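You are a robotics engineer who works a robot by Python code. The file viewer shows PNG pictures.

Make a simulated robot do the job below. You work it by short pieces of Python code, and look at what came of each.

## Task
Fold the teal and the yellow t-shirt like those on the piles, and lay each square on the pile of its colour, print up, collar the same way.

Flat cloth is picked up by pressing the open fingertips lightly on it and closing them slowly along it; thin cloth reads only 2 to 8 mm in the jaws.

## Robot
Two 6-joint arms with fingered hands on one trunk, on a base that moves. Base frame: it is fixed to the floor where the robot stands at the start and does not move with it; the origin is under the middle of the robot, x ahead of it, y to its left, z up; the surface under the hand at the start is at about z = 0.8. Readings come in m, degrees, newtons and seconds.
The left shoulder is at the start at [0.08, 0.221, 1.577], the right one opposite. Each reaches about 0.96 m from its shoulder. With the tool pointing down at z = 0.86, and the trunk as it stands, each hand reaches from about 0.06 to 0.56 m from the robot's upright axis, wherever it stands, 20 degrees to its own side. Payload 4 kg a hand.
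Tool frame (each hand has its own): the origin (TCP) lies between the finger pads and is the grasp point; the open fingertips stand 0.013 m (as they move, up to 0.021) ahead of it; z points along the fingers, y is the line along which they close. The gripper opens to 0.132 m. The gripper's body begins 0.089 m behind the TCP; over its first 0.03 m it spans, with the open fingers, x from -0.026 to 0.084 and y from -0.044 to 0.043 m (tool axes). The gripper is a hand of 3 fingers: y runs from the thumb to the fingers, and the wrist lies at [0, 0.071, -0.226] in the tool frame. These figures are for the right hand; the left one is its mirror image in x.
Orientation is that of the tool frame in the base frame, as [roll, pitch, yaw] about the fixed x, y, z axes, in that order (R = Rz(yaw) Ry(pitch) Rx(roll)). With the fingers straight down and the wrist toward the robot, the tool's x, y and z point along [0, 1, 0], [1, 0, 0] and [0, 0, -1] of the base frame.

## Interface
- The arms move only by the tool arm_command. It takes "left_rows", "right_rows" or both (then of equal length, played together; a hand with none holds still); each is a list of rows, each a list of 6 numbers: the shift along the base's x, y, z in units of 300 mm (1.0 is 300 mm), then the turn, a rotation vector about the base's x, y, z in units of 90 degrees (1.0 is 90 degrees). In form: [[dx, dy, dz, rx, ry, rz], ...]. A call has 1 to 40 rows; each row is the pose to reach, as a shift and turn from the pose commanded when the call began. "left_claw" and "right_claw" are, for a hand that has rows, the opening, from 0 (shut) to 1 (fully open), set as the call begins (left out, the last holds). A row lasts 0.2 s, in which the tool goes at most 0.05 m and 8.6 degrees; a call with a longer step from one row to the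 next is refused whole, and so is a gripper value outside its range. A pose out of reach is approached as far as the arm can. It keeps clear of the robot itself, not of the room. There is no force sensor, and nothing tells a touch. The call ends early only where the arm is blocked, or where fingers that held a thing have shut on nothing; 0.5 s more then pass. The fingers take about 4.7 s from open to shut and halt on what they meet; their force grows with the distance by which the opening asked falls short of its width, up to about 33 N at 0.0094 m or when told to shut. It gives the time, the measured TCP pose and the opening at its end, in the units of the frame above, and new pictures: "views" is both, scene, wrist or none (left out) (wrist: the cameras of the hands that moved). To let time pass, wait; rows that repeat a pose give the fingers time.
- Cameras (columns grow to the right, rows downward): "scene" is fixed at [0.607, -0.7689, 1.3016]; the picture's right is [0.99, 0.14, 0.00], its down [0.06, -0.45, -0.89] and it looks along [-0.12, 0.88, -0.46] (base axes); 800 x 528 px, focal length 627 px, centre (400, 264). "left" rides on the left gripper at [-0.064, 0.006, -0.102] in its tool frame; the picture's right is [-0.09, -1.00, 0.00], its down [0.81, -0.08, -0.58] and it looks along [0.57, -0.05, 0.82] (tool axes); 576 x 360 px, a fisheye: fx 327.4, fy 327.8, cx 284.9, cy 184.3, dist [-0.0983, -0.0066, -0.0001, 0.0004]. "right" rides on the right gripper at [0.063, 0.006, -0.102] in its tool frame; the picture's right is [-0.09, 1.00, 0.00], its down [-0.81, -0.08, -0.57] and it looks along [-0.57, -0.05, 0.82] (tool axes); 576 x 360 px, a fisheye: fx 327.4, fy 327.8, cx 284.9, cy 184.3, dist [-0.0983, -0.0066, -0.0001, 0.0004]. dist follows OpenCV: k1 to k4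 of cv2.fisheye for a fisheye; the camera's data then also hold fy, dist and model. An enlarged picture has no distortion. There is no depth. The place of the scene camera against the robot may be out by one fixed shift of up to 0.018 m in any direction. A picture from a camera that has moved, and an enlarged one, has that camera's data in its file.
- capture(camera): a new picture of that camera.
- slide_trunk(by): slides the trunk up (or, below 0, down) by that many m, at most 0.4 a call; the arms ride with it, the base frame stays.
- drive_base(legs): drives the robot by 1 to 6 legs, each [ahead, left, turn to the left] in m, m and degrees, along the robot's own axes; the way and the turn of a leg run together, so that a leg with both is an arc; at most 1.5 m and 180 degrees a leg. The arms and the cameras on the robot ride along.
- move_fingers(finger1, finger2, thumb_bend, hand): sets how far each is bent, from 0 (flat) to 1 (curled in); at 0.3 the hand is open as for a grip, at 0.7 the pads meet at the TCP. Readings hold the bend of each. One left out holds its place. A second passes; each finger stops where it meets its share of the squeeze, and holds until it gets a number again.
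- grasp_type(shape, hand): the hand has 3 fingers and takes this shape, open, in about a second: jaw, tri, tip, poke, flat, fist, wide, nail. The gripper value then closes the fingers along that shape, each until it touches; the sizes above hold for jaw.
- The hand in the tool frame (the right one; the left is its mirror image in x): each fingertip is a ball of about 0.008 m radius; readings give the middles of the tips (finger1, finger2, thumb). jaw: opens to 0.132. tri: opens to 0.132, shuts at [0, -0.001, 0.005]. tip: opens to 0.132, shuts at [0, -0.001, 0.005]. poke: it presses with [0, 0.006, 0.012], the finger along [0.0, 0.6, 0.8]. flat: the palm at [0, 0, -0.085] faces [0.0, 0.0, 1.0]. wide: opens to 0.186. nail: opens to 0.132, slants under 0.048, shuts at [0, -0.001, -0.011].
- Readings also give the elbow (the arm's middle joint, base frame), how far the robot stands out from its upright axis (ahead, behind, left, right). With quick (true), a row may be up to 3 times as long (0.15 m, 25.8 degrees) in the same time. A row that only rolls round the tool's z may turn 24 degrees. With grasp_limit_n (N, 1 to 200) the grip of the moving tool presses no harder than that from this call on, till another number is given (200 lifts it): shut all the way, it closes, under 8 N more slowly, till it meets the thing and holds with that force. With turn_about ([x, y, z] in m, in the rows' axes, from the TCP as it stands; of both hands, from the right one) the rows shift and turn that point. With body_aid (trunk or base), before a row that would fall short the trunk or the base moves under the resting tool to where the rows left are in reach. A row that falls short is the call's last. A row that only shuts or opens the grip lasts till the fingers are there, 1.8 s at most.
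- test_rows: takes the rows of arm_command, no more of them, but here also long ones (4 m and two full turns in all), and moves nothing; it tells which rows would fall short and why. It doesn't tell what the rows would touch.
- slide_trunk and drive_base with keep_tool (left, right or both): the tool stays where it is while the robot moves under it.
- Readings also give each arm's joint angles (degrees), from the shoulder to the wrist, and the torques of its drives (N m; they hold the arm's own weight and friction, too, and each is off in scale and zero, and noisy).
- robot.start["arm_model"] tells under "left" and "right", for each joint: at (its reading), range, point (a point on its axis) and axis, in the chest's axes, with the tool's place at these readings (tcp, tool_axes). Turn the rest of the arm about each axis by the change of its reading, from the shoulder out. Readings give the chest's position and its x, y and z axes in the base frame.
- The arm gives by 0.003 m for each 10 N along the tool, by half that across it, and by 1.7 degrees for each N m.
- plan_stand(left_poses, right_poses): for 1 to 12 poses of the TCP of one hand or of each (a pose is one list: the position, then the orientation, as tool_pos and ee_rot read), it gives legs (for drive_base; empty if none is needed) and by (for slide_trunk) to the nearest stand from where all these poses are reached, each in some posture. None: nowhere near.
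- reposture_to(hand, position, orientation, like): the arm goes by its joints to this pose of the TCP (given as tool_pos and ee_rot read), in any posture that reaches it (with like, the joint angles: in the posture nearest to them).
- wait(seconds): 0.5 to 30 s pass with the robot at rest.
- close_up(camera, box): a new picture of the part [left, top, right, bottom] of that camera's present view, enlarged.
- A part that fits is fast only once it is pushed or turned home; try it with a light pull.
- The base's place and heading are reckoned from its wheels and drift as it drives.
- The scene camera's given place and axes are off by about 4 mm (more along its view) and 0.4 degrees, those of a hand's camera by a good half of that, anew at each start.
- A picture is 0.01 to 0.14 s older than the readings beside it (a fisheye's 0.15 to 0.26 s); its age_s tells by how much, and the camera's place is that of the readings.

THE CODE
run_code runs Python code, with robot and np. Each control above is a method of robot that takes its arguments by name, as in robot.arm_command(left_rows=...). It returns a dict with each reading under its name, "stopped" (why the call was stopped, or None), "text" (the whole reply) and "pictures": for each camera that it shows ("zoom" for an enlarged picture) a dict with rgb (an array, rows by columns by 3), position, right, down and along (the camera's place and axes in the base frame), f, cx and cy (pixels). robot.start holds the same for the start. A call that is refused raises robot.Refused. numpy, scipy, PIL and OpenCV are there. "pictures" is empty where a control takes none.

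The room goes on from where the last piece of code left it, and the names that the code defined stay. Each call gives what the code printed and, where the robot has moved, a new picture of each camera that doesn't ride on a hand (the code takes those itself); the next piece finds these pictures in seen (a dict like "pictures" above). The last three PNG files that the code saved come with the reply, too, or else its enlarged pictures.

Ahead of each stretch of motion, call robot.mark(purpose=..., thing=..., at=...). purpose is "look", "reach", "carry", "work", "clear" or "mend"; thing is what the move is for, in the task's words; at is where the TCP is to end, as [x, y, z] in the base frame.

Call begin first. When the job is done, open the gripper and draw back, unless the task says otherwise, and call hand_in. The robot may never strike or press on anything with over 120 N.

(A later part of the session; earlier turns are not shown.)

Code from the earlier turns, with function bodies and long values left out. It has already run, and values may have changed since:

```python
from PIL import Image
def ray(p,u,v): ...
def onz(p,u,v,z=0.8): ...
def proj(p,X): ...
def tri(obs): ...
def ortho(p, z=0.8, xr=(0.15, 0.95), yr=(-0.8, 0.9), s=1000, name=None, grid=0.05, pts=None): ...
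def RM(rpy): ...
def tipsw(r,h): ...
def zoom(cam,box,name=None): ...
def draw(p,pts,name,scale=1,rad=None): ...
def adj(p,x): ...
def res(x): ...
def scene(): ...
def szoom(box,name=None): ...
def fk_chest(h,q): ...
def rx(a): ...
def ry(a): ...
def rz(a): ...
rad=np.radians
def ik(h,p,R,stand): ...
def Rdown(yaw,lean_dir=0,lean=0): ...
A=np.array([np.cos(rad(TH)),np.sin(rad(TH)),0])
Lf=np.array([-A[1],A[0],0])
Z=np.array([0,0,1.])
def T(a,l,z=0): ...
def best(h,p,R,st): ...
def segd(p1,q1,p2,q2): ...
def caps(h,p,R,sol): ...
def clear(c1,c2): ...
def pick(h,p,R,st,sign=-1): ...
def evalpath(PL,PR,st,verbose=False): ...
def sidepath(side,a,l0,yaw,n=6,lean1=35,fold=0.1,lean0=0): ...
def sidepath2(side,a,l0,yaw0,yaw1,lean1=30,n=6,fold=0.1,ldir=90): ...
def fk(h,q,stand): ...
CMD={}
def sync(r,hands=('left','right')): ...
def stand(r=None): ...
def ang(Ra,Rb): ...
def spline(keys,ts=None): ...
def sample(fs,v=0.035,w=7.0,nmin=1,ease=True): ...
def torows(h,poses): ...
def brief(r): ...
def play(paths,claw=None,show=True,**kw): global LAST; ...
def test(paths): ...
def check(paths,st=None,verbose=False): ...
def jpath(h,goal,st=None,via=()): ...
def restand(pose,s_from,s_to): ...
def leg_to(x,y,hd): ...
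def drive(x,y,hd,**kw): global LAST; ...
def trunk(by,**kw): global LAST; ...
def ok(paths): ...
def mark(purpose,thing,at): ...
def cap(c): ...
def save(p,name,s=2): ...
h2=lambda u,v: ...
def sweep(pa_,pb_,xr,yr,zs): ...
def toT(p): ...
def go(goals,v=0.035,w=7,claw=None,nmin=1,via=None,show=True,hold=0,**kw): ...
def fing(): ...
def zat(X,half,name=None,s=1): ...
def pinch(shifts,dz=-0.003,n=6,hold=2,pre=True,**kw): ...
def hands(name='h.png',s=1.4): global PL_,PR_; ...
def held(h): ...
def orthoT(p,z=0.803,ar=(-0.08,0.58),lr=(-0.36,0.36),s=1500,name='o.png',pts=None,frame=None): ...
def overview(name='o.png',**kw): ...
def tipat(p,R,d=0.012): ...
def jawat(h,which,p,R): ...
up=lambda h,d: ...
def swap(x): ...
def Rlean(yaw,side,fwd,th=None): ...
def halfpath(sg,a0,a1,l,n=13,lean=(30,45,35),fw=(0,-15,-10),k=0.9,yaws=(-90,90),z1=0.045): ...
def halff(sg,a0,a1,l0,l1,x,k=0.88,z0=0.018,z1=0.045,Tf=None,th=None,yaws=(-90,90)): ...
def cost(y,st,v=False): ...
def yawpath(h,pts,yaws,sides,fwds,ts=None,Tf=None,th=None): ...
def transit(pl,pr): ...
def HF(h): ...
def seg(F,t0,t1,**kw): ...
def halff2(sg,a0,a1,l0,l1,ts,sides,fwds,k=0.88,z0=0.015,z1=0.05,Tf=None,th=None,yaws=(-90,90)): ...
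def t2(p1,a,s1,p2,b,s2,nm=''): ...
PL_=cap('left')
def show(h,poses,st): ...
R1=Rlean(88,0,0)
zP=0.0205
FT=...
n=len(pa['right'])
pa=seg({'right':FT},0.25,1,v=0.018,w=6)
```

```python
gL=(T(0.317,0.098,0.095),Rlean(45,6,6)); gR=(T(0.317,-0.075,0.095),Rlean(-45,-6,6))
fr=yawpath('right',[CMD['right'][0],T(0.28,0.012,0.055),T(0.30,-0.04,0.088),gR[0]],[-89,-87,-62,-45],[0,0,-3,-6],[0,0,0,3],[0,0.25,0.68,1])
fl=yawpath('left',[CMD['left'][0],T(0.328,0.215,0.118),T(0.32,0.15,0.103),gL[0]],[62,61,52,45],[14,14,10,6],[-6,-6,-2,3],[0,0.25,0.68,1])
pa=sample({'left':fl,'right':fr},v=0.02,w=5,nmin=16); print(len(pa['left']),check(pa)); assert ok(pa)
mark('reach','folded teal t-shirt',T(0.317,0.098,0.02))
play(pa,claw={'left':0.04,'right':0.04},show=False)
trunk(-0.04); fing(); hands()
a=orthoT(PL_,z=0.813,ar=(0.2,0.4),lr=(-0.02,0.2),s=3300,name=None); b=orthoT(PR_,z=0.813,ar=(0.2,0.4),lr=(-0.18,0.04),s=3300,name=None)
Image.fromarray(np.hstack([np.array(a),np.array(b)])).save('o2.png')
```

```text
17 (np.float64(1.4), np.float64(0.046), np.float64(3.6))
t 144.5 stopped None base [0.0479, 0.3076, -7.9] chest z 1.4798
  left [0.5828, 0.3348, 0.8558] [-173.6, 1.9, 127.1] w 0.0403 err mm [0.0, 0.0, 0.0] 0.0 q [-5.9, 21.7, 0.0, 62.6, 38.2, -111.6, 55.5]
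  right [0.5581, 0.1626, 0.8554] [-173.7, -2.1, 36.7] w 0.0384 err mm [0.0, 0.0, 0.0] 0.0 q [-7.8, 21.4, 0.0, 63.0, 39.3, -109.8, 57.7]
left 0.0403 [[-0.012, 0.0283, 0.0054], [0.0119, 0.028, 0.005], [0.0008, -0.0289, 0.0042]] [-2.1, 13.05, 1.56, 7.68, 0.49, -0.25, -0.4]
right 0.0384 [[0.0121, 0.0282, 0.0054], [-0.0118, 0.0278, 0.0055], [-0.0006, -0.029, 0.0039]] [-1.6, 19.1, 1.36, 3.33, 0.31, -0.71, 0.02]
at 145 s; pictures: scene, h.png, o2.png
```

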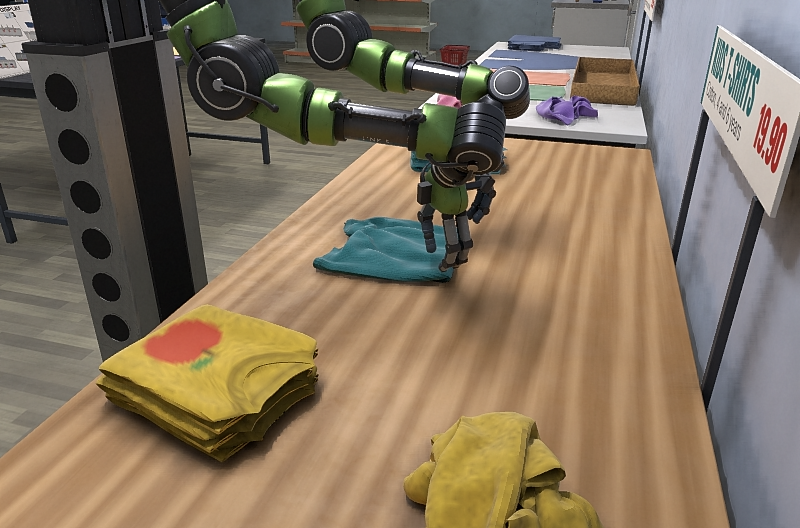

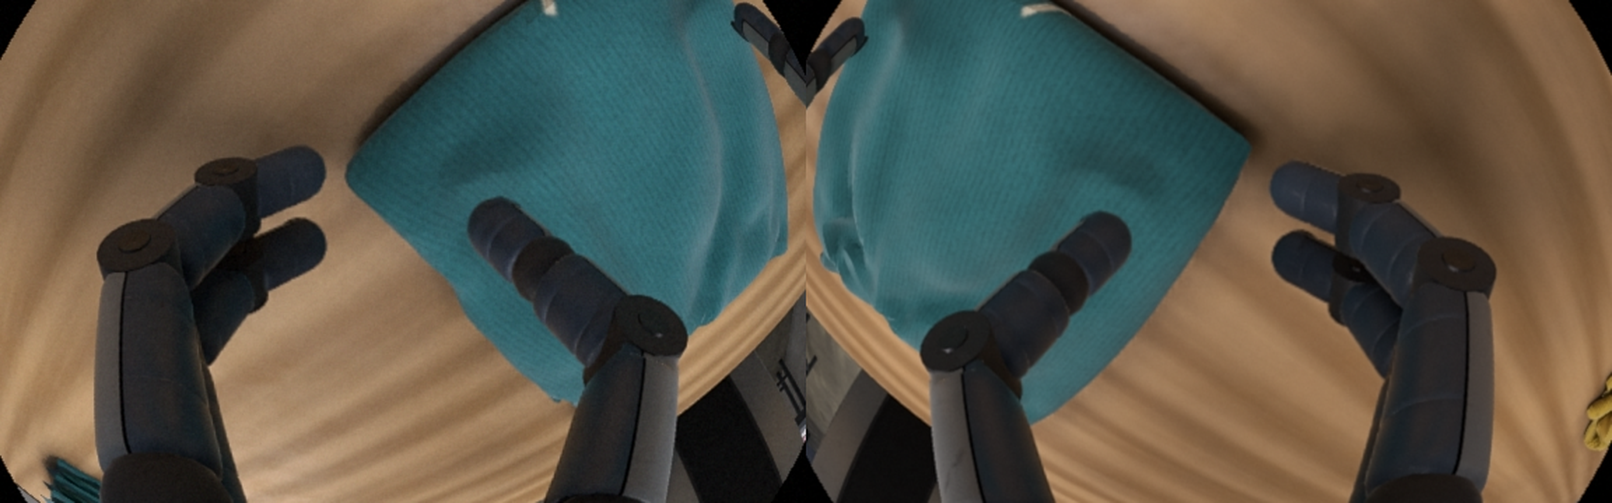

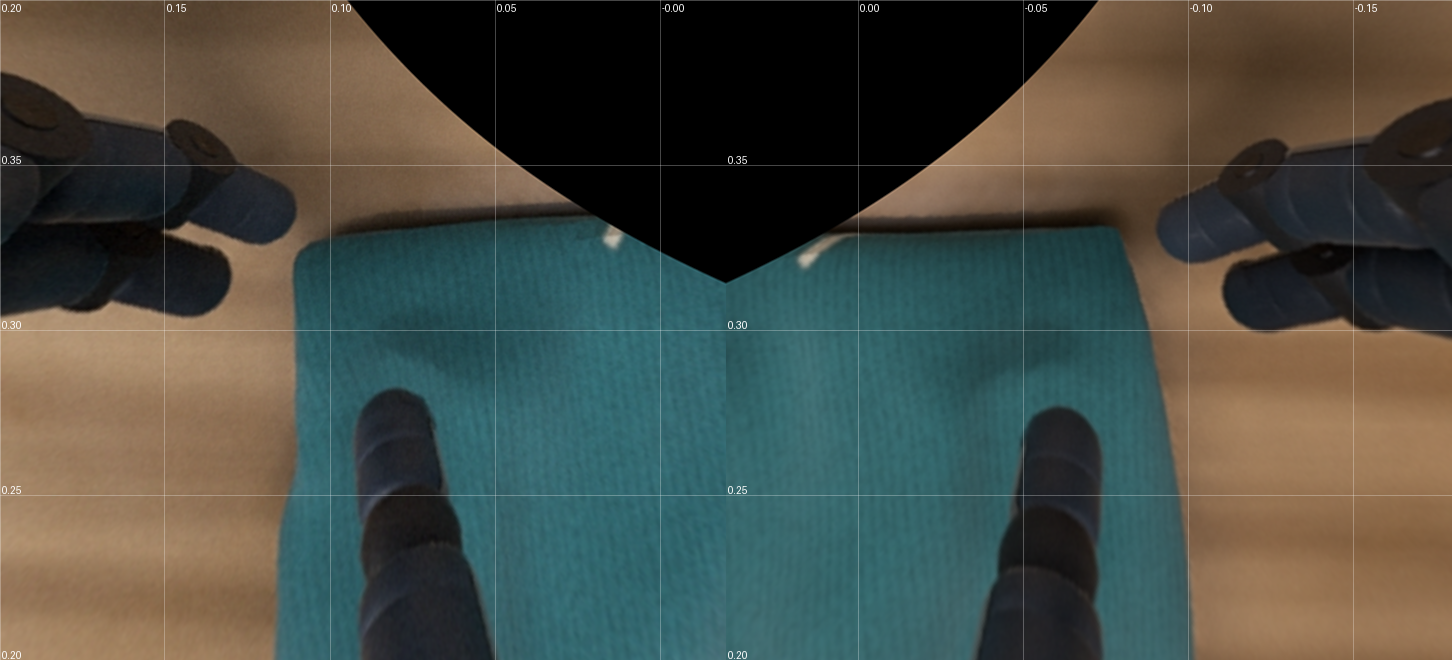

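```python
gL=jawat('left','f',T(0.331,0.115,0.0098),Rlean(45,5.5,5.5)); gR=jawat('right','f',T(0.336,-0.084,0.0098),Rlean(-45,-5.5,5.5))
go({'left':gL,'right':gR},v=0.014,show=False)
mark('work','pinch the folded teal t-shirt',gL[0])
pa={}
for h,sg in (('left',1),('right',-1)):
    p,R=CMD[h]; dg=(A+sg*Lf)/np.sqrt(2)
    pa[h]=[(p+(-dg*0.013-Z*0.0018)*u,Rlean(45*sg,sg*(5.5+2.5*u),5.5+2.5*u)) for u in np.minimum(np.arange(1,11)/7,1)]
assert ok(pa); play(pa,claw={'left':0,'right':0}); print(held('left'),held('right')); fing(); hands()
zat(T(0.28,0.0,0.03),90,'za.png',1.6);
```

```text
t 148.5 stopped None base [0.0479, 0.3076, -7.9] chest z 1.4798
  left [0.568, 0.3256, 0.8173] [-168.6, 0.0, 126.6] w 0.0046 err mm [0.2, -0.4, 0.3] 0.1 q [-6.3, 26.1, 0.0, 47.4, 39.2, -107.3, 50.7]
  right [0.5528, 0.1843, 0.8182] [-168.6, 0.3, 36.8] w 0.0004 err mm [0.5, -0.0, 1.0] 0.3 q [-9.1, 27.5, 0.0, 45.1, 41.0, -104.2, 53.6]
0.0186 0.0181
left 0.0046 [[-0.0121, 0.0033, 0.0052], [0.0115, 0.0031, 0.0041], [-0.0002, -0.0154, 0.0031]] [-1.71, 11.96, 1.52, 5.69, 0.12, -0.28, -0.4]
right 0.0004 [[0.0119, 0.004, 0.007], [-0.0121, 0.0019, 0.0062], [0.0001, -0.0151, 0.0043]] [-1.02, 18.56, 1.78, 2.01, 0.17, -0.68, 0.12]
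at 149 s; pictures: scene, h.png, za.png
```

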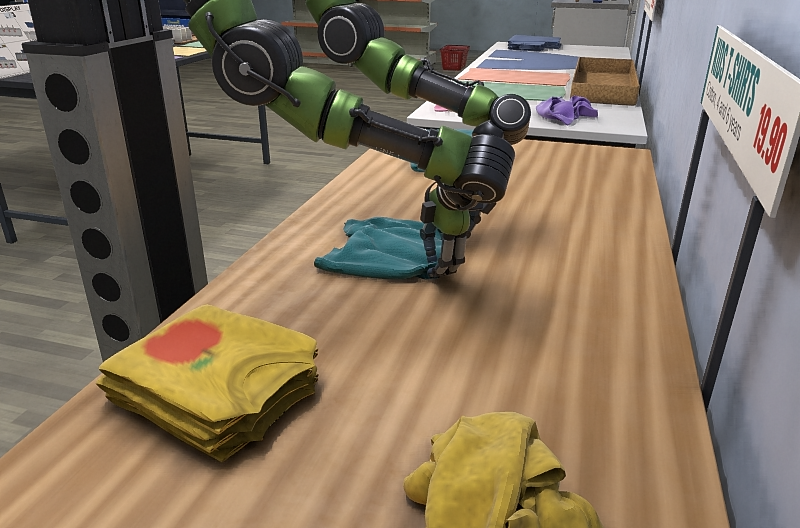

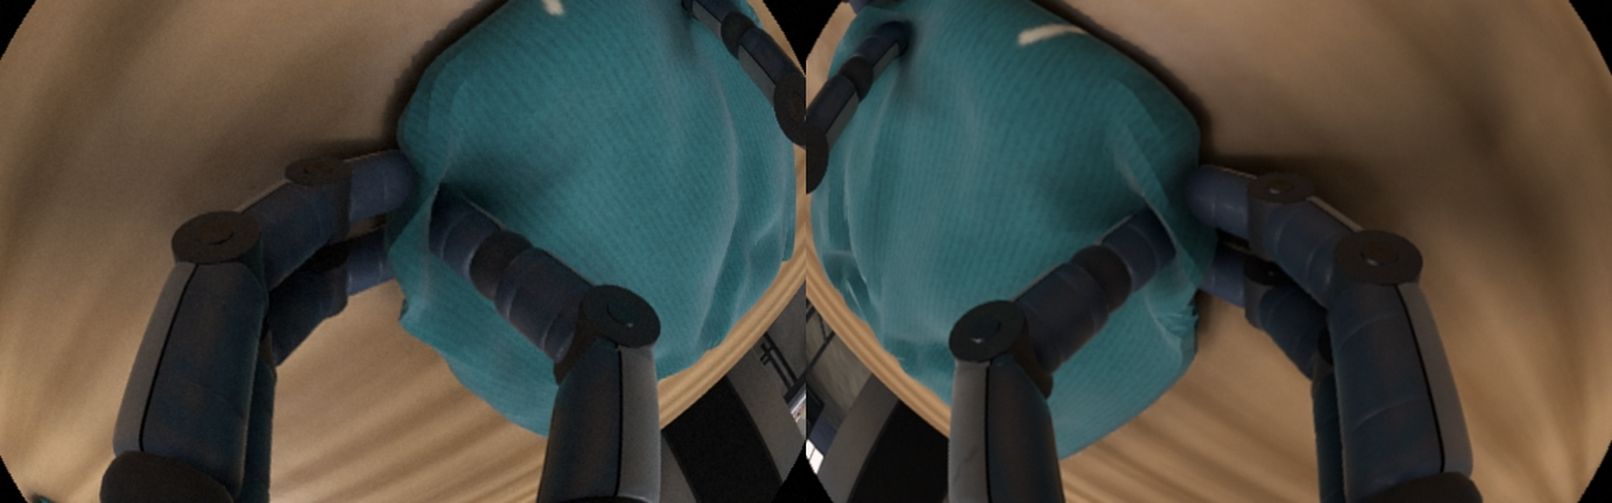

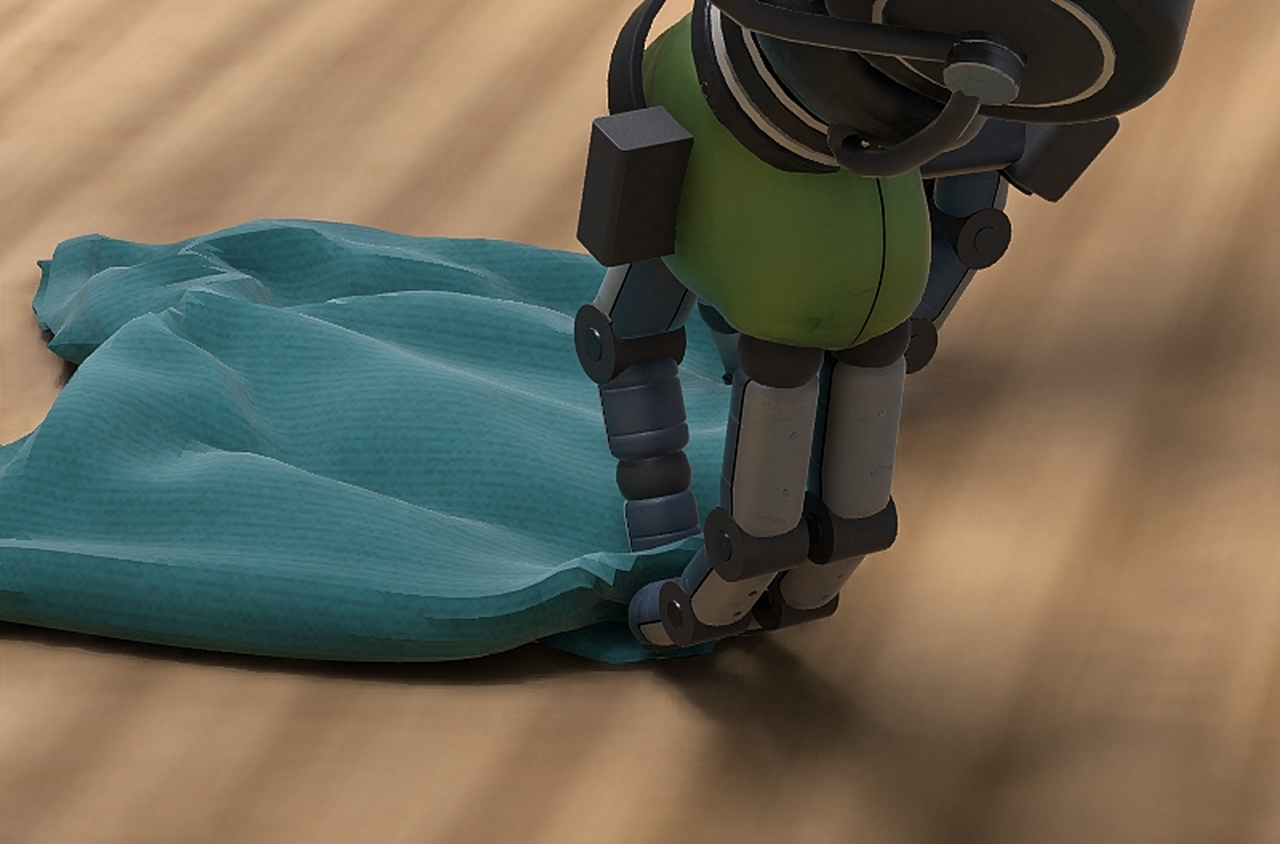

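```python
print(toT(CMD['left'][0]),toT(CMD['right'][0]))
lc=(toT(CMD['left'][0])[1]+toT(CMD['right'][0])[1])/2
F={}
for h,sg in (('left',1),('right',-1)):
    F[h]=yawpath(h,[CMD[h][0],T(0.295,lc+sg*0.072,0.07),T(0.268,lc+sg*0.073,0.15),T(0.25,lc+sg*0.074,0.235)],np.array([45,40,25,8])*sg,np.array([8,16,28,36])*sg,[8,-8,-28,-46])
pa=sample(F,v=0.025,w=6); print(len(pa['left']),check(pa)); assert ok(pa)
mark('carry','folded teal t-shirt',[0.45,0.826,0.89])
play(pa); print(held('left'),held('right')); hands()
zat(T(0.24,0.0,0.12),150,'za.png',1.6);
```

```text
[0.3025 0.0866 0.017 ] [ 0.3076 -0.0558  0.0172]
14 (np.float64(2.8), np.float64(0.027), np.float64(11.7))
t 151.9 stopped None base [0.0479, 0.3076, -7.9] chest z 1.4798
  left [0.5171, 0.3361, 1.0344] [131.6, 38.0, 72.2] w 0.0046 err mm [0.9, -0.2, -0.6] 0.2 q [2.4, -13.3, 0.0, 124.5, 40.6, -105.8, 3.8]
  right [0.4949, 0.1902, 1.0354] [131.7, -38.0, 90.6] w 0.0008 err mm [0.0, 0.3, 0.4] 0.6 q [-4.2, -14.2, 0.0, 125.5, 39.1, -101.0, 10.0]
0.0176 0.0134
at 153 s; pictures: scene, h.png, za.png
```

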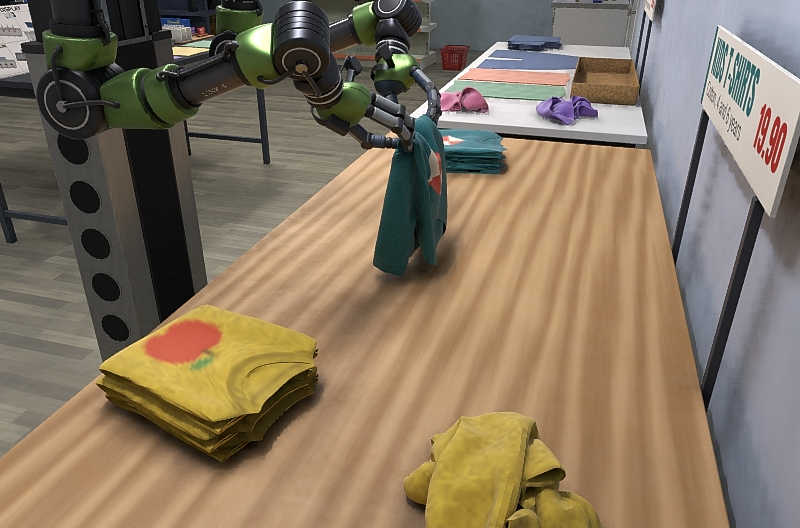

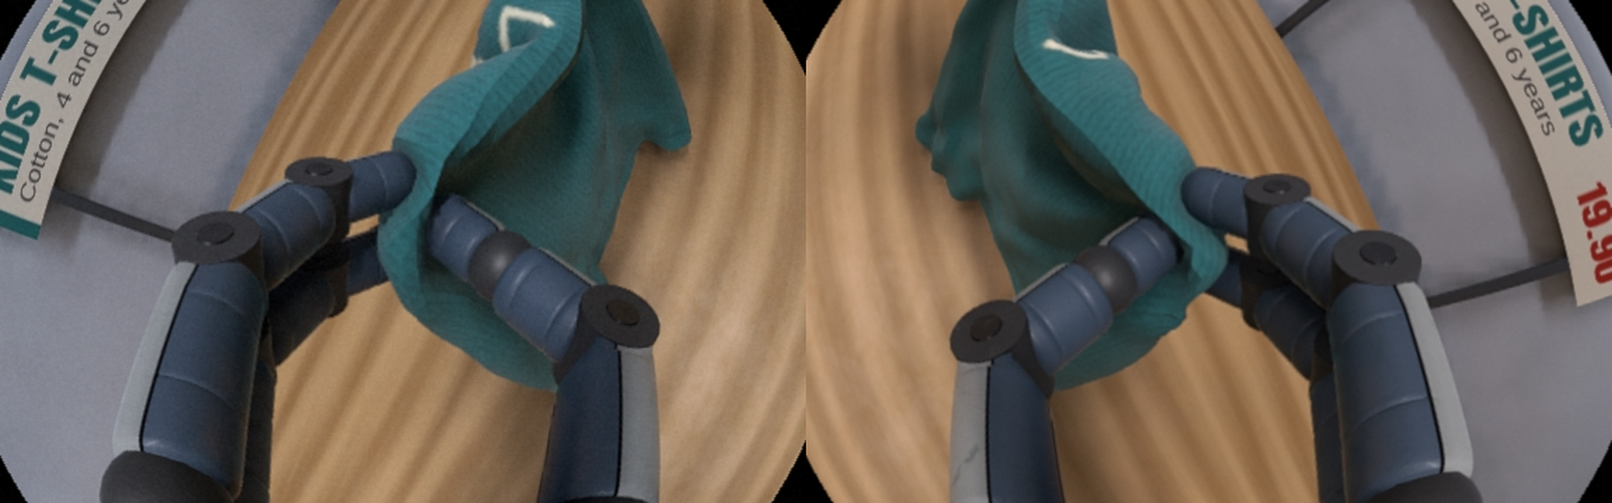

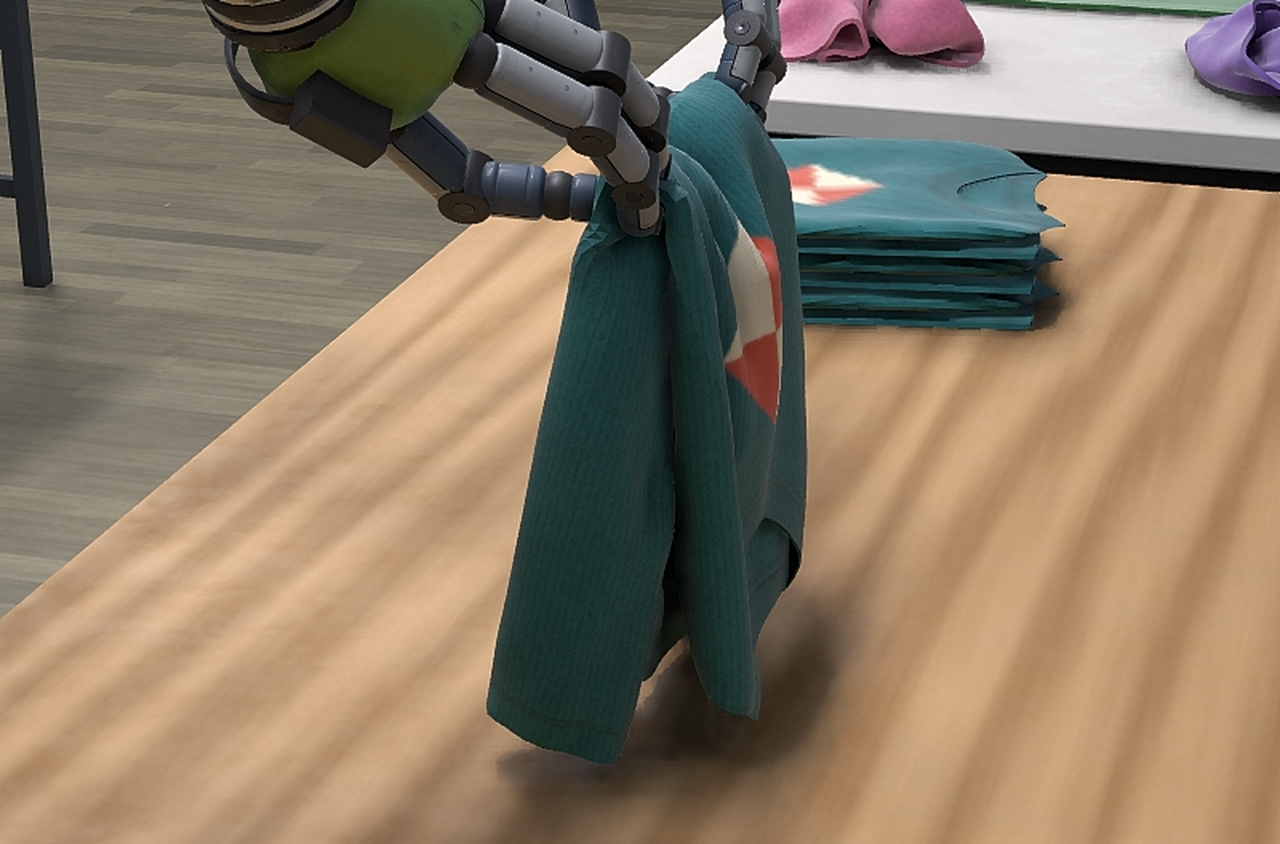

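```python
trunk(0.085)
F={}
for h,sg in (('left',1),('right',-1)):
    F[h]=yawpath(h,[CMD[h][0],T(0.29,lc+sg*0.081,0.32)],np.array([8,-25])*sg,np.array([36,38])*sg,[-46,-42])
pa=sample(F,v=0.02,w=5); print(len(pa['left']),check(pa)); assert ok(pa)
play(pa); print(held('left'),held('right')); fing(); hands()
zat(T(0.29,0.0,0.2),150,'za.png',1.6);
```

```text
t 155.3 stopped None base [0.0479, 0.3076, -7.9] chest z 1.5646
  left [0.5163, 0.3357, 1.1192] [131.5, 37.8, 72.2] w 0.0046 err mm [0.0, 0.0, 0.0] 0.0 q [2.2, -13.4, 0.0, 124.7, 40.4, -105.5, 3.8]
  right [0.4946, 0.1901, 1.1199] [131.8, -38.1, 90.7] w 0.0008 err mm [0.0, 0.0, 0.0] 0.0 q [-4.2, -14.2, 0.0, 125.4, 39.1, -101.0, 10.0]
8 (np.float64(6.4), np.float64(0.078), np.float64(3.9))
t 157.5 stopped None base [0.0479, 0.3076, -7.9] chest z 1.5643
  left [0.557, 0.337, 1.12] [124.5, 14.5, 48.9] w 0.0042 err mm [0.2, -0.5, 0.0] 0.4 q [-1.2, -5.9, 0.0, 121.6, 21.4, -108.4, -22.1]
  right [0.5341, 0.1778, 1.1204] [124.6, -14.1, 114.3] w 0.0004 err mm [0.7, 0.6, 0.4] 0.2 q [-7.0, -6.3, 0.0, 122.1, 19.7, -106.1, -15.9]
0.0169 0.0134
left 0.0042 [[-0.0121, 0.0033, 0.0052], [0.0116, 0.0018, 0.0044], [0.0004, -0.0144, 0.0032]] [-1.12, 5.53, 2.22, 8.19, -0.25, 0.52, -0.17]
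right 0.0004 [[0.0118, 0.003, 0.005], [-0.0121, 0.0009, 0.0046], [0.0001, -0.0114, 0.0029]] [-0.56, 10.15, 1.71, 4.82, -0.33, -0.19, 0.12]
at 159 s; pictures: scene, h.png, za.png
```

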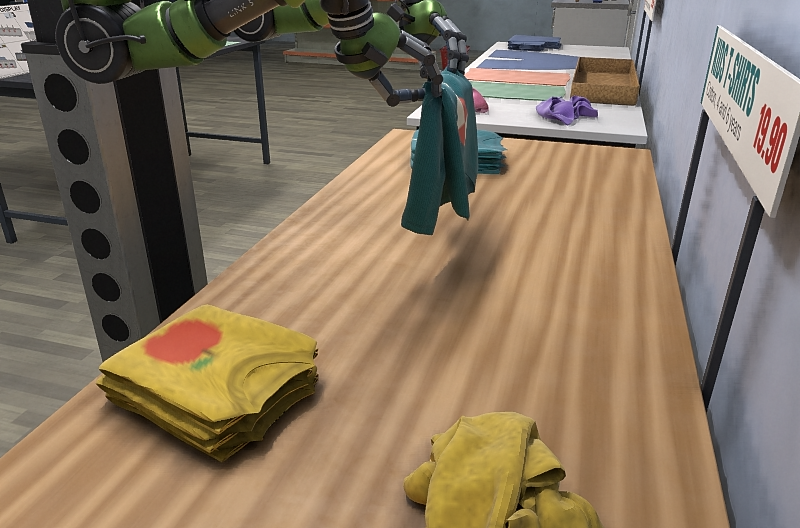

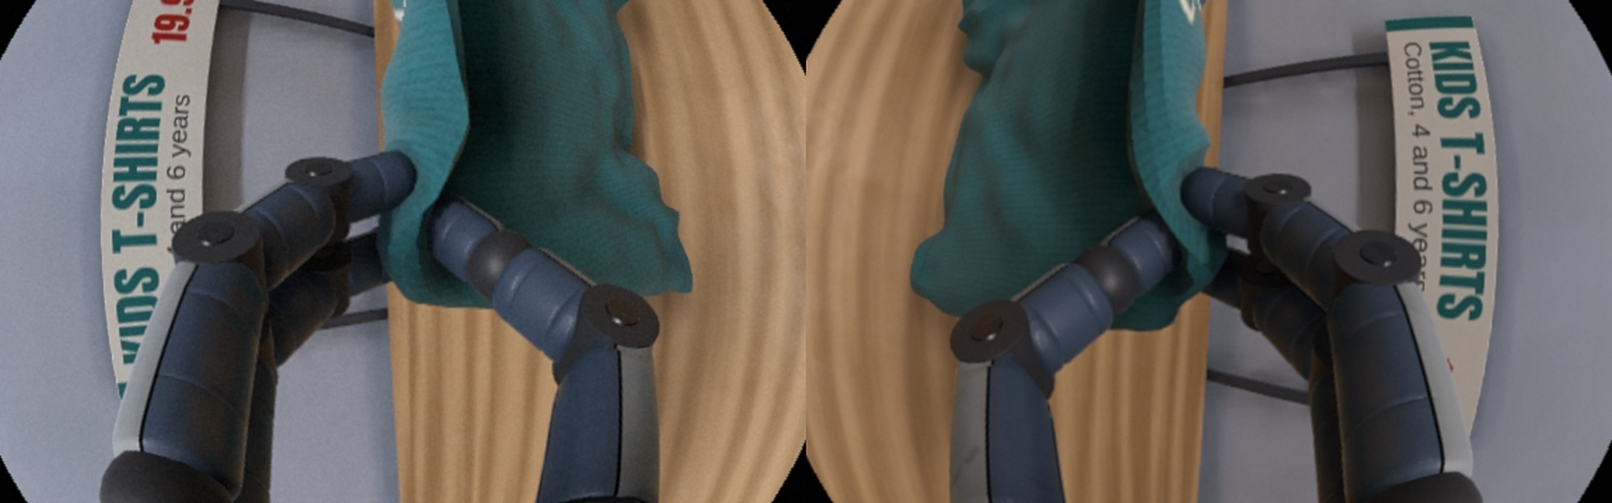

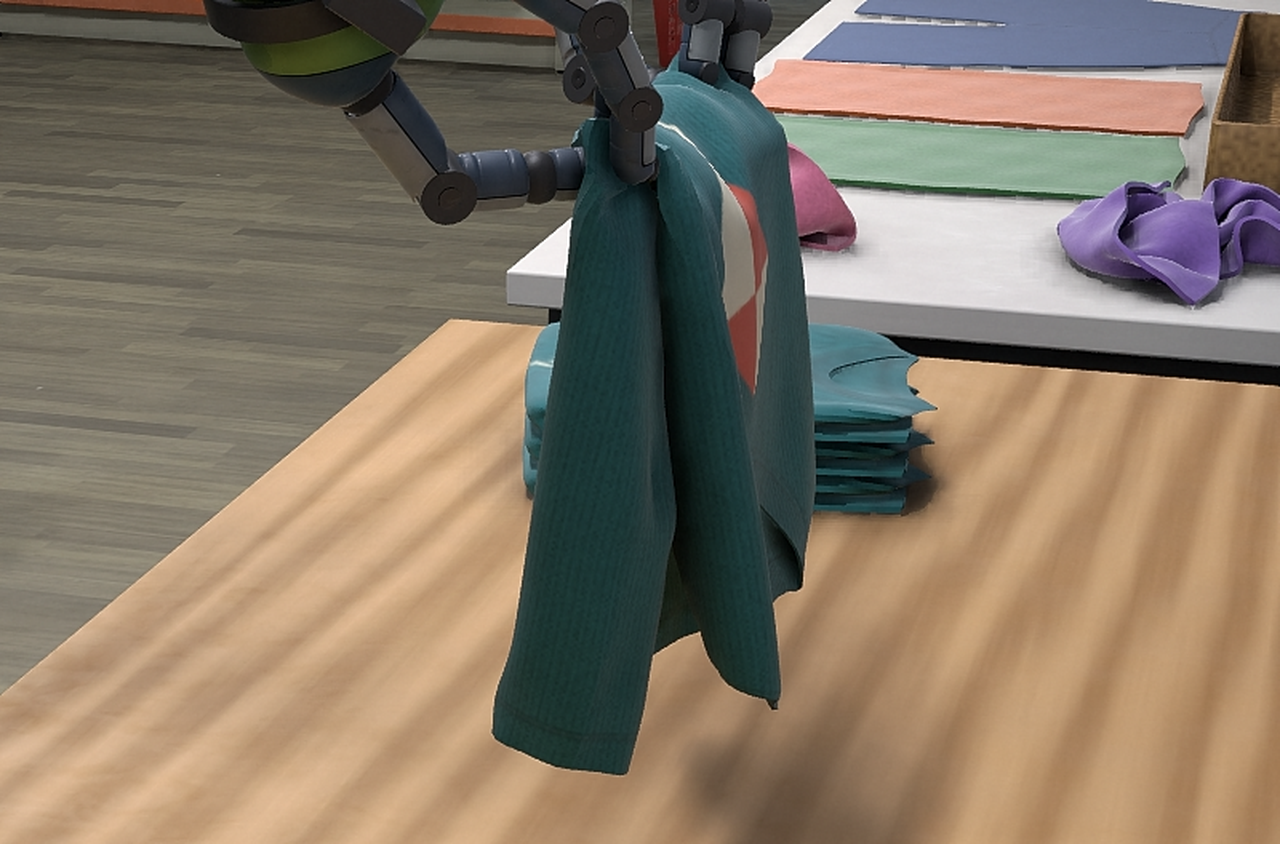

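```python
z1=zat(T(0.27,-0.04,0.14),75,'z1.png',1.6)
z2=zoom('right',[40,0,300,260]); save(z2,'z2.png',1.8)
z3=zoom('left',[280,0,540,260]); save(z3,'z3.png',1.8)
```

```text
at 159 s; pictures: z1.png, z2.png, z3.png
```

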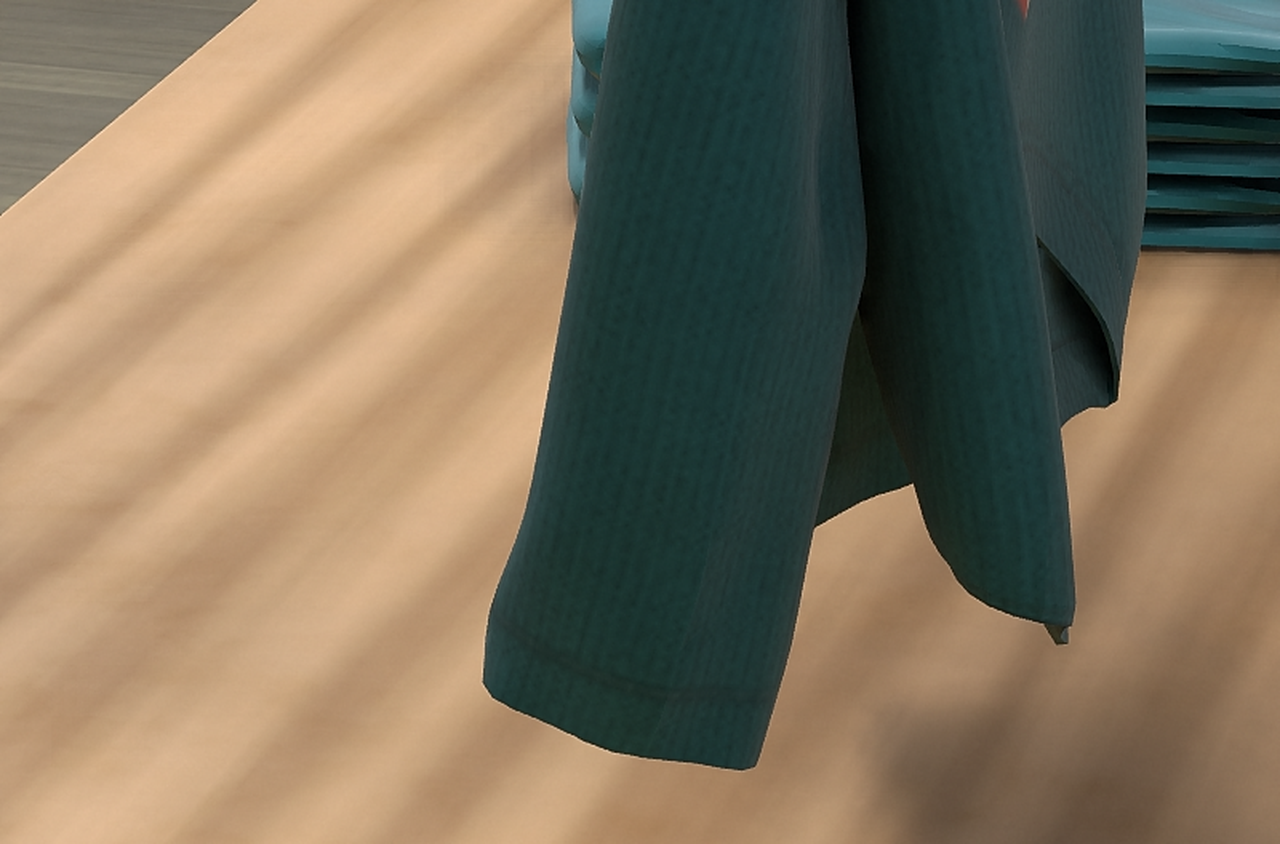

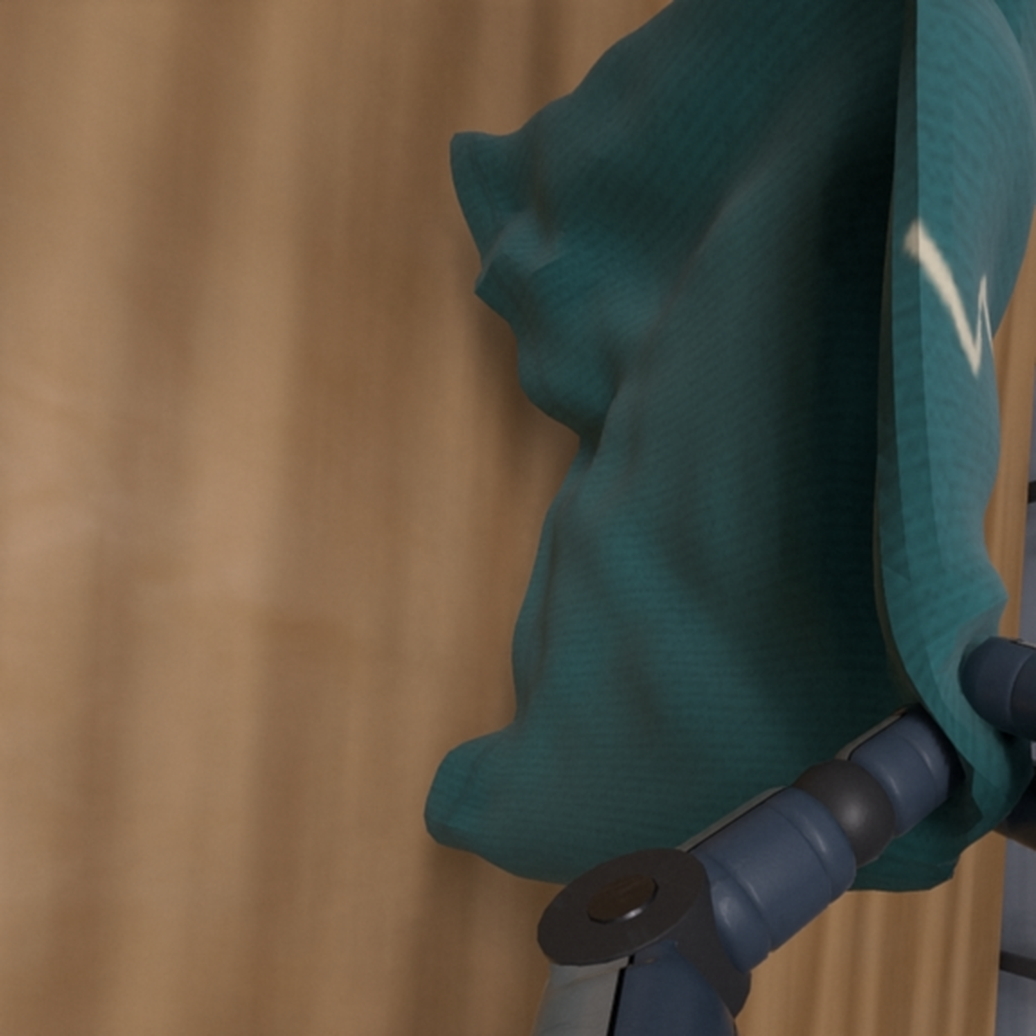

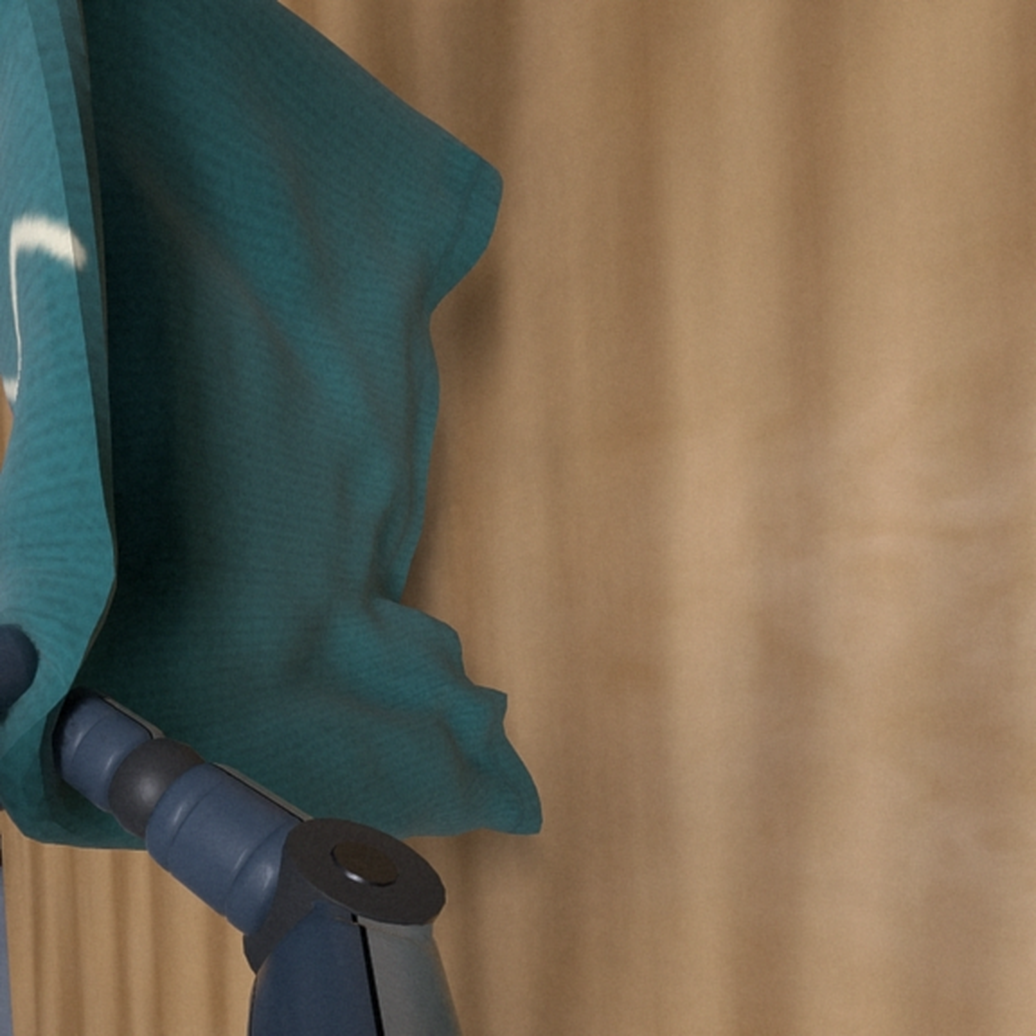

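```python
t2(z2,(428,820),1.8,z3,(500,180),1.8,'hem R'); t2(z1,(485,683),1.6,z3,(500,180),1.8,'hem R'); t2(z2,(455,135),1.8,z3,(540,830),1.8,'hem L')
PH=4.4; P0=np.array([0.432,0.826,0.8]); PA=np.array([np.cos(rad(PH)),np.sin(rad(PH)),0]); PLf=np.array([-PA[1],PA[0],0])
sp=P0-0.345*PA-lc*PLf
print(sp, toT(CMD['left'][0]))
```

```text
hem R [ 0.2574 -0.0987  0.1062] [0. 0.]
hem R [ 0.2559 -0.0978  0.108 ] [0.0012 0.0012]
hem L [0.2596 0.1362 0.0869] [0.0005 0.0005]
[0.08919827 0.78417732 0.8       ] [0.29   0.0964 0.32  ]
at 159 s; pictures: none, as the robot has not moved
```

```python
drive(sp[0],sp[1],PH); print(held('left'),held('right')); hands()
za=zat(P0+0.12*PA+0.15*Z,110,'za.png',1.8)
a=orthoT(PL_,z=0.86,ar=(-0.08,0.36),lr=(-0.18,0.18),s=2000,name=None,frame=(P0,PA,PLf)); b=orthoT(PR_,z=0.86,ar=(-0.08,0.36),lr=(-0.18,0.18),s=2000,name=None,frame=(P0,PA,PLf))
Image.fromarray(np.hstack([np.array(a),np.array(b)])).save('o2.png')
```

```text
leg [ 0.027  0.479 12.3  ]
t 161.4 stopped None base [0.0894, 0.7802, 4.7] chest z 1.5642
  left [0.579, 0.9156, 1.1199] [124.6, 14.5, 61.3] w 0.0042 err mm [0.0, 0.0, 0.0] 0.0 q [-1.5, -5.8, 0.0, 121.6, 21.1, -108.4, -21.9]
  right [0.5908, 0.7553, 1.1205] [124.7, -14.0, 126.6] w 0.0004 err mm [0.0, 0.0, 0.0] 0.0 q [-6.8, -6.4, 0.0, 122.1, 19.8, -106.1, -15.9]
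0.0169 0.0134
at 162 s; pictures: scene, h.png, za.png, o2.png
```

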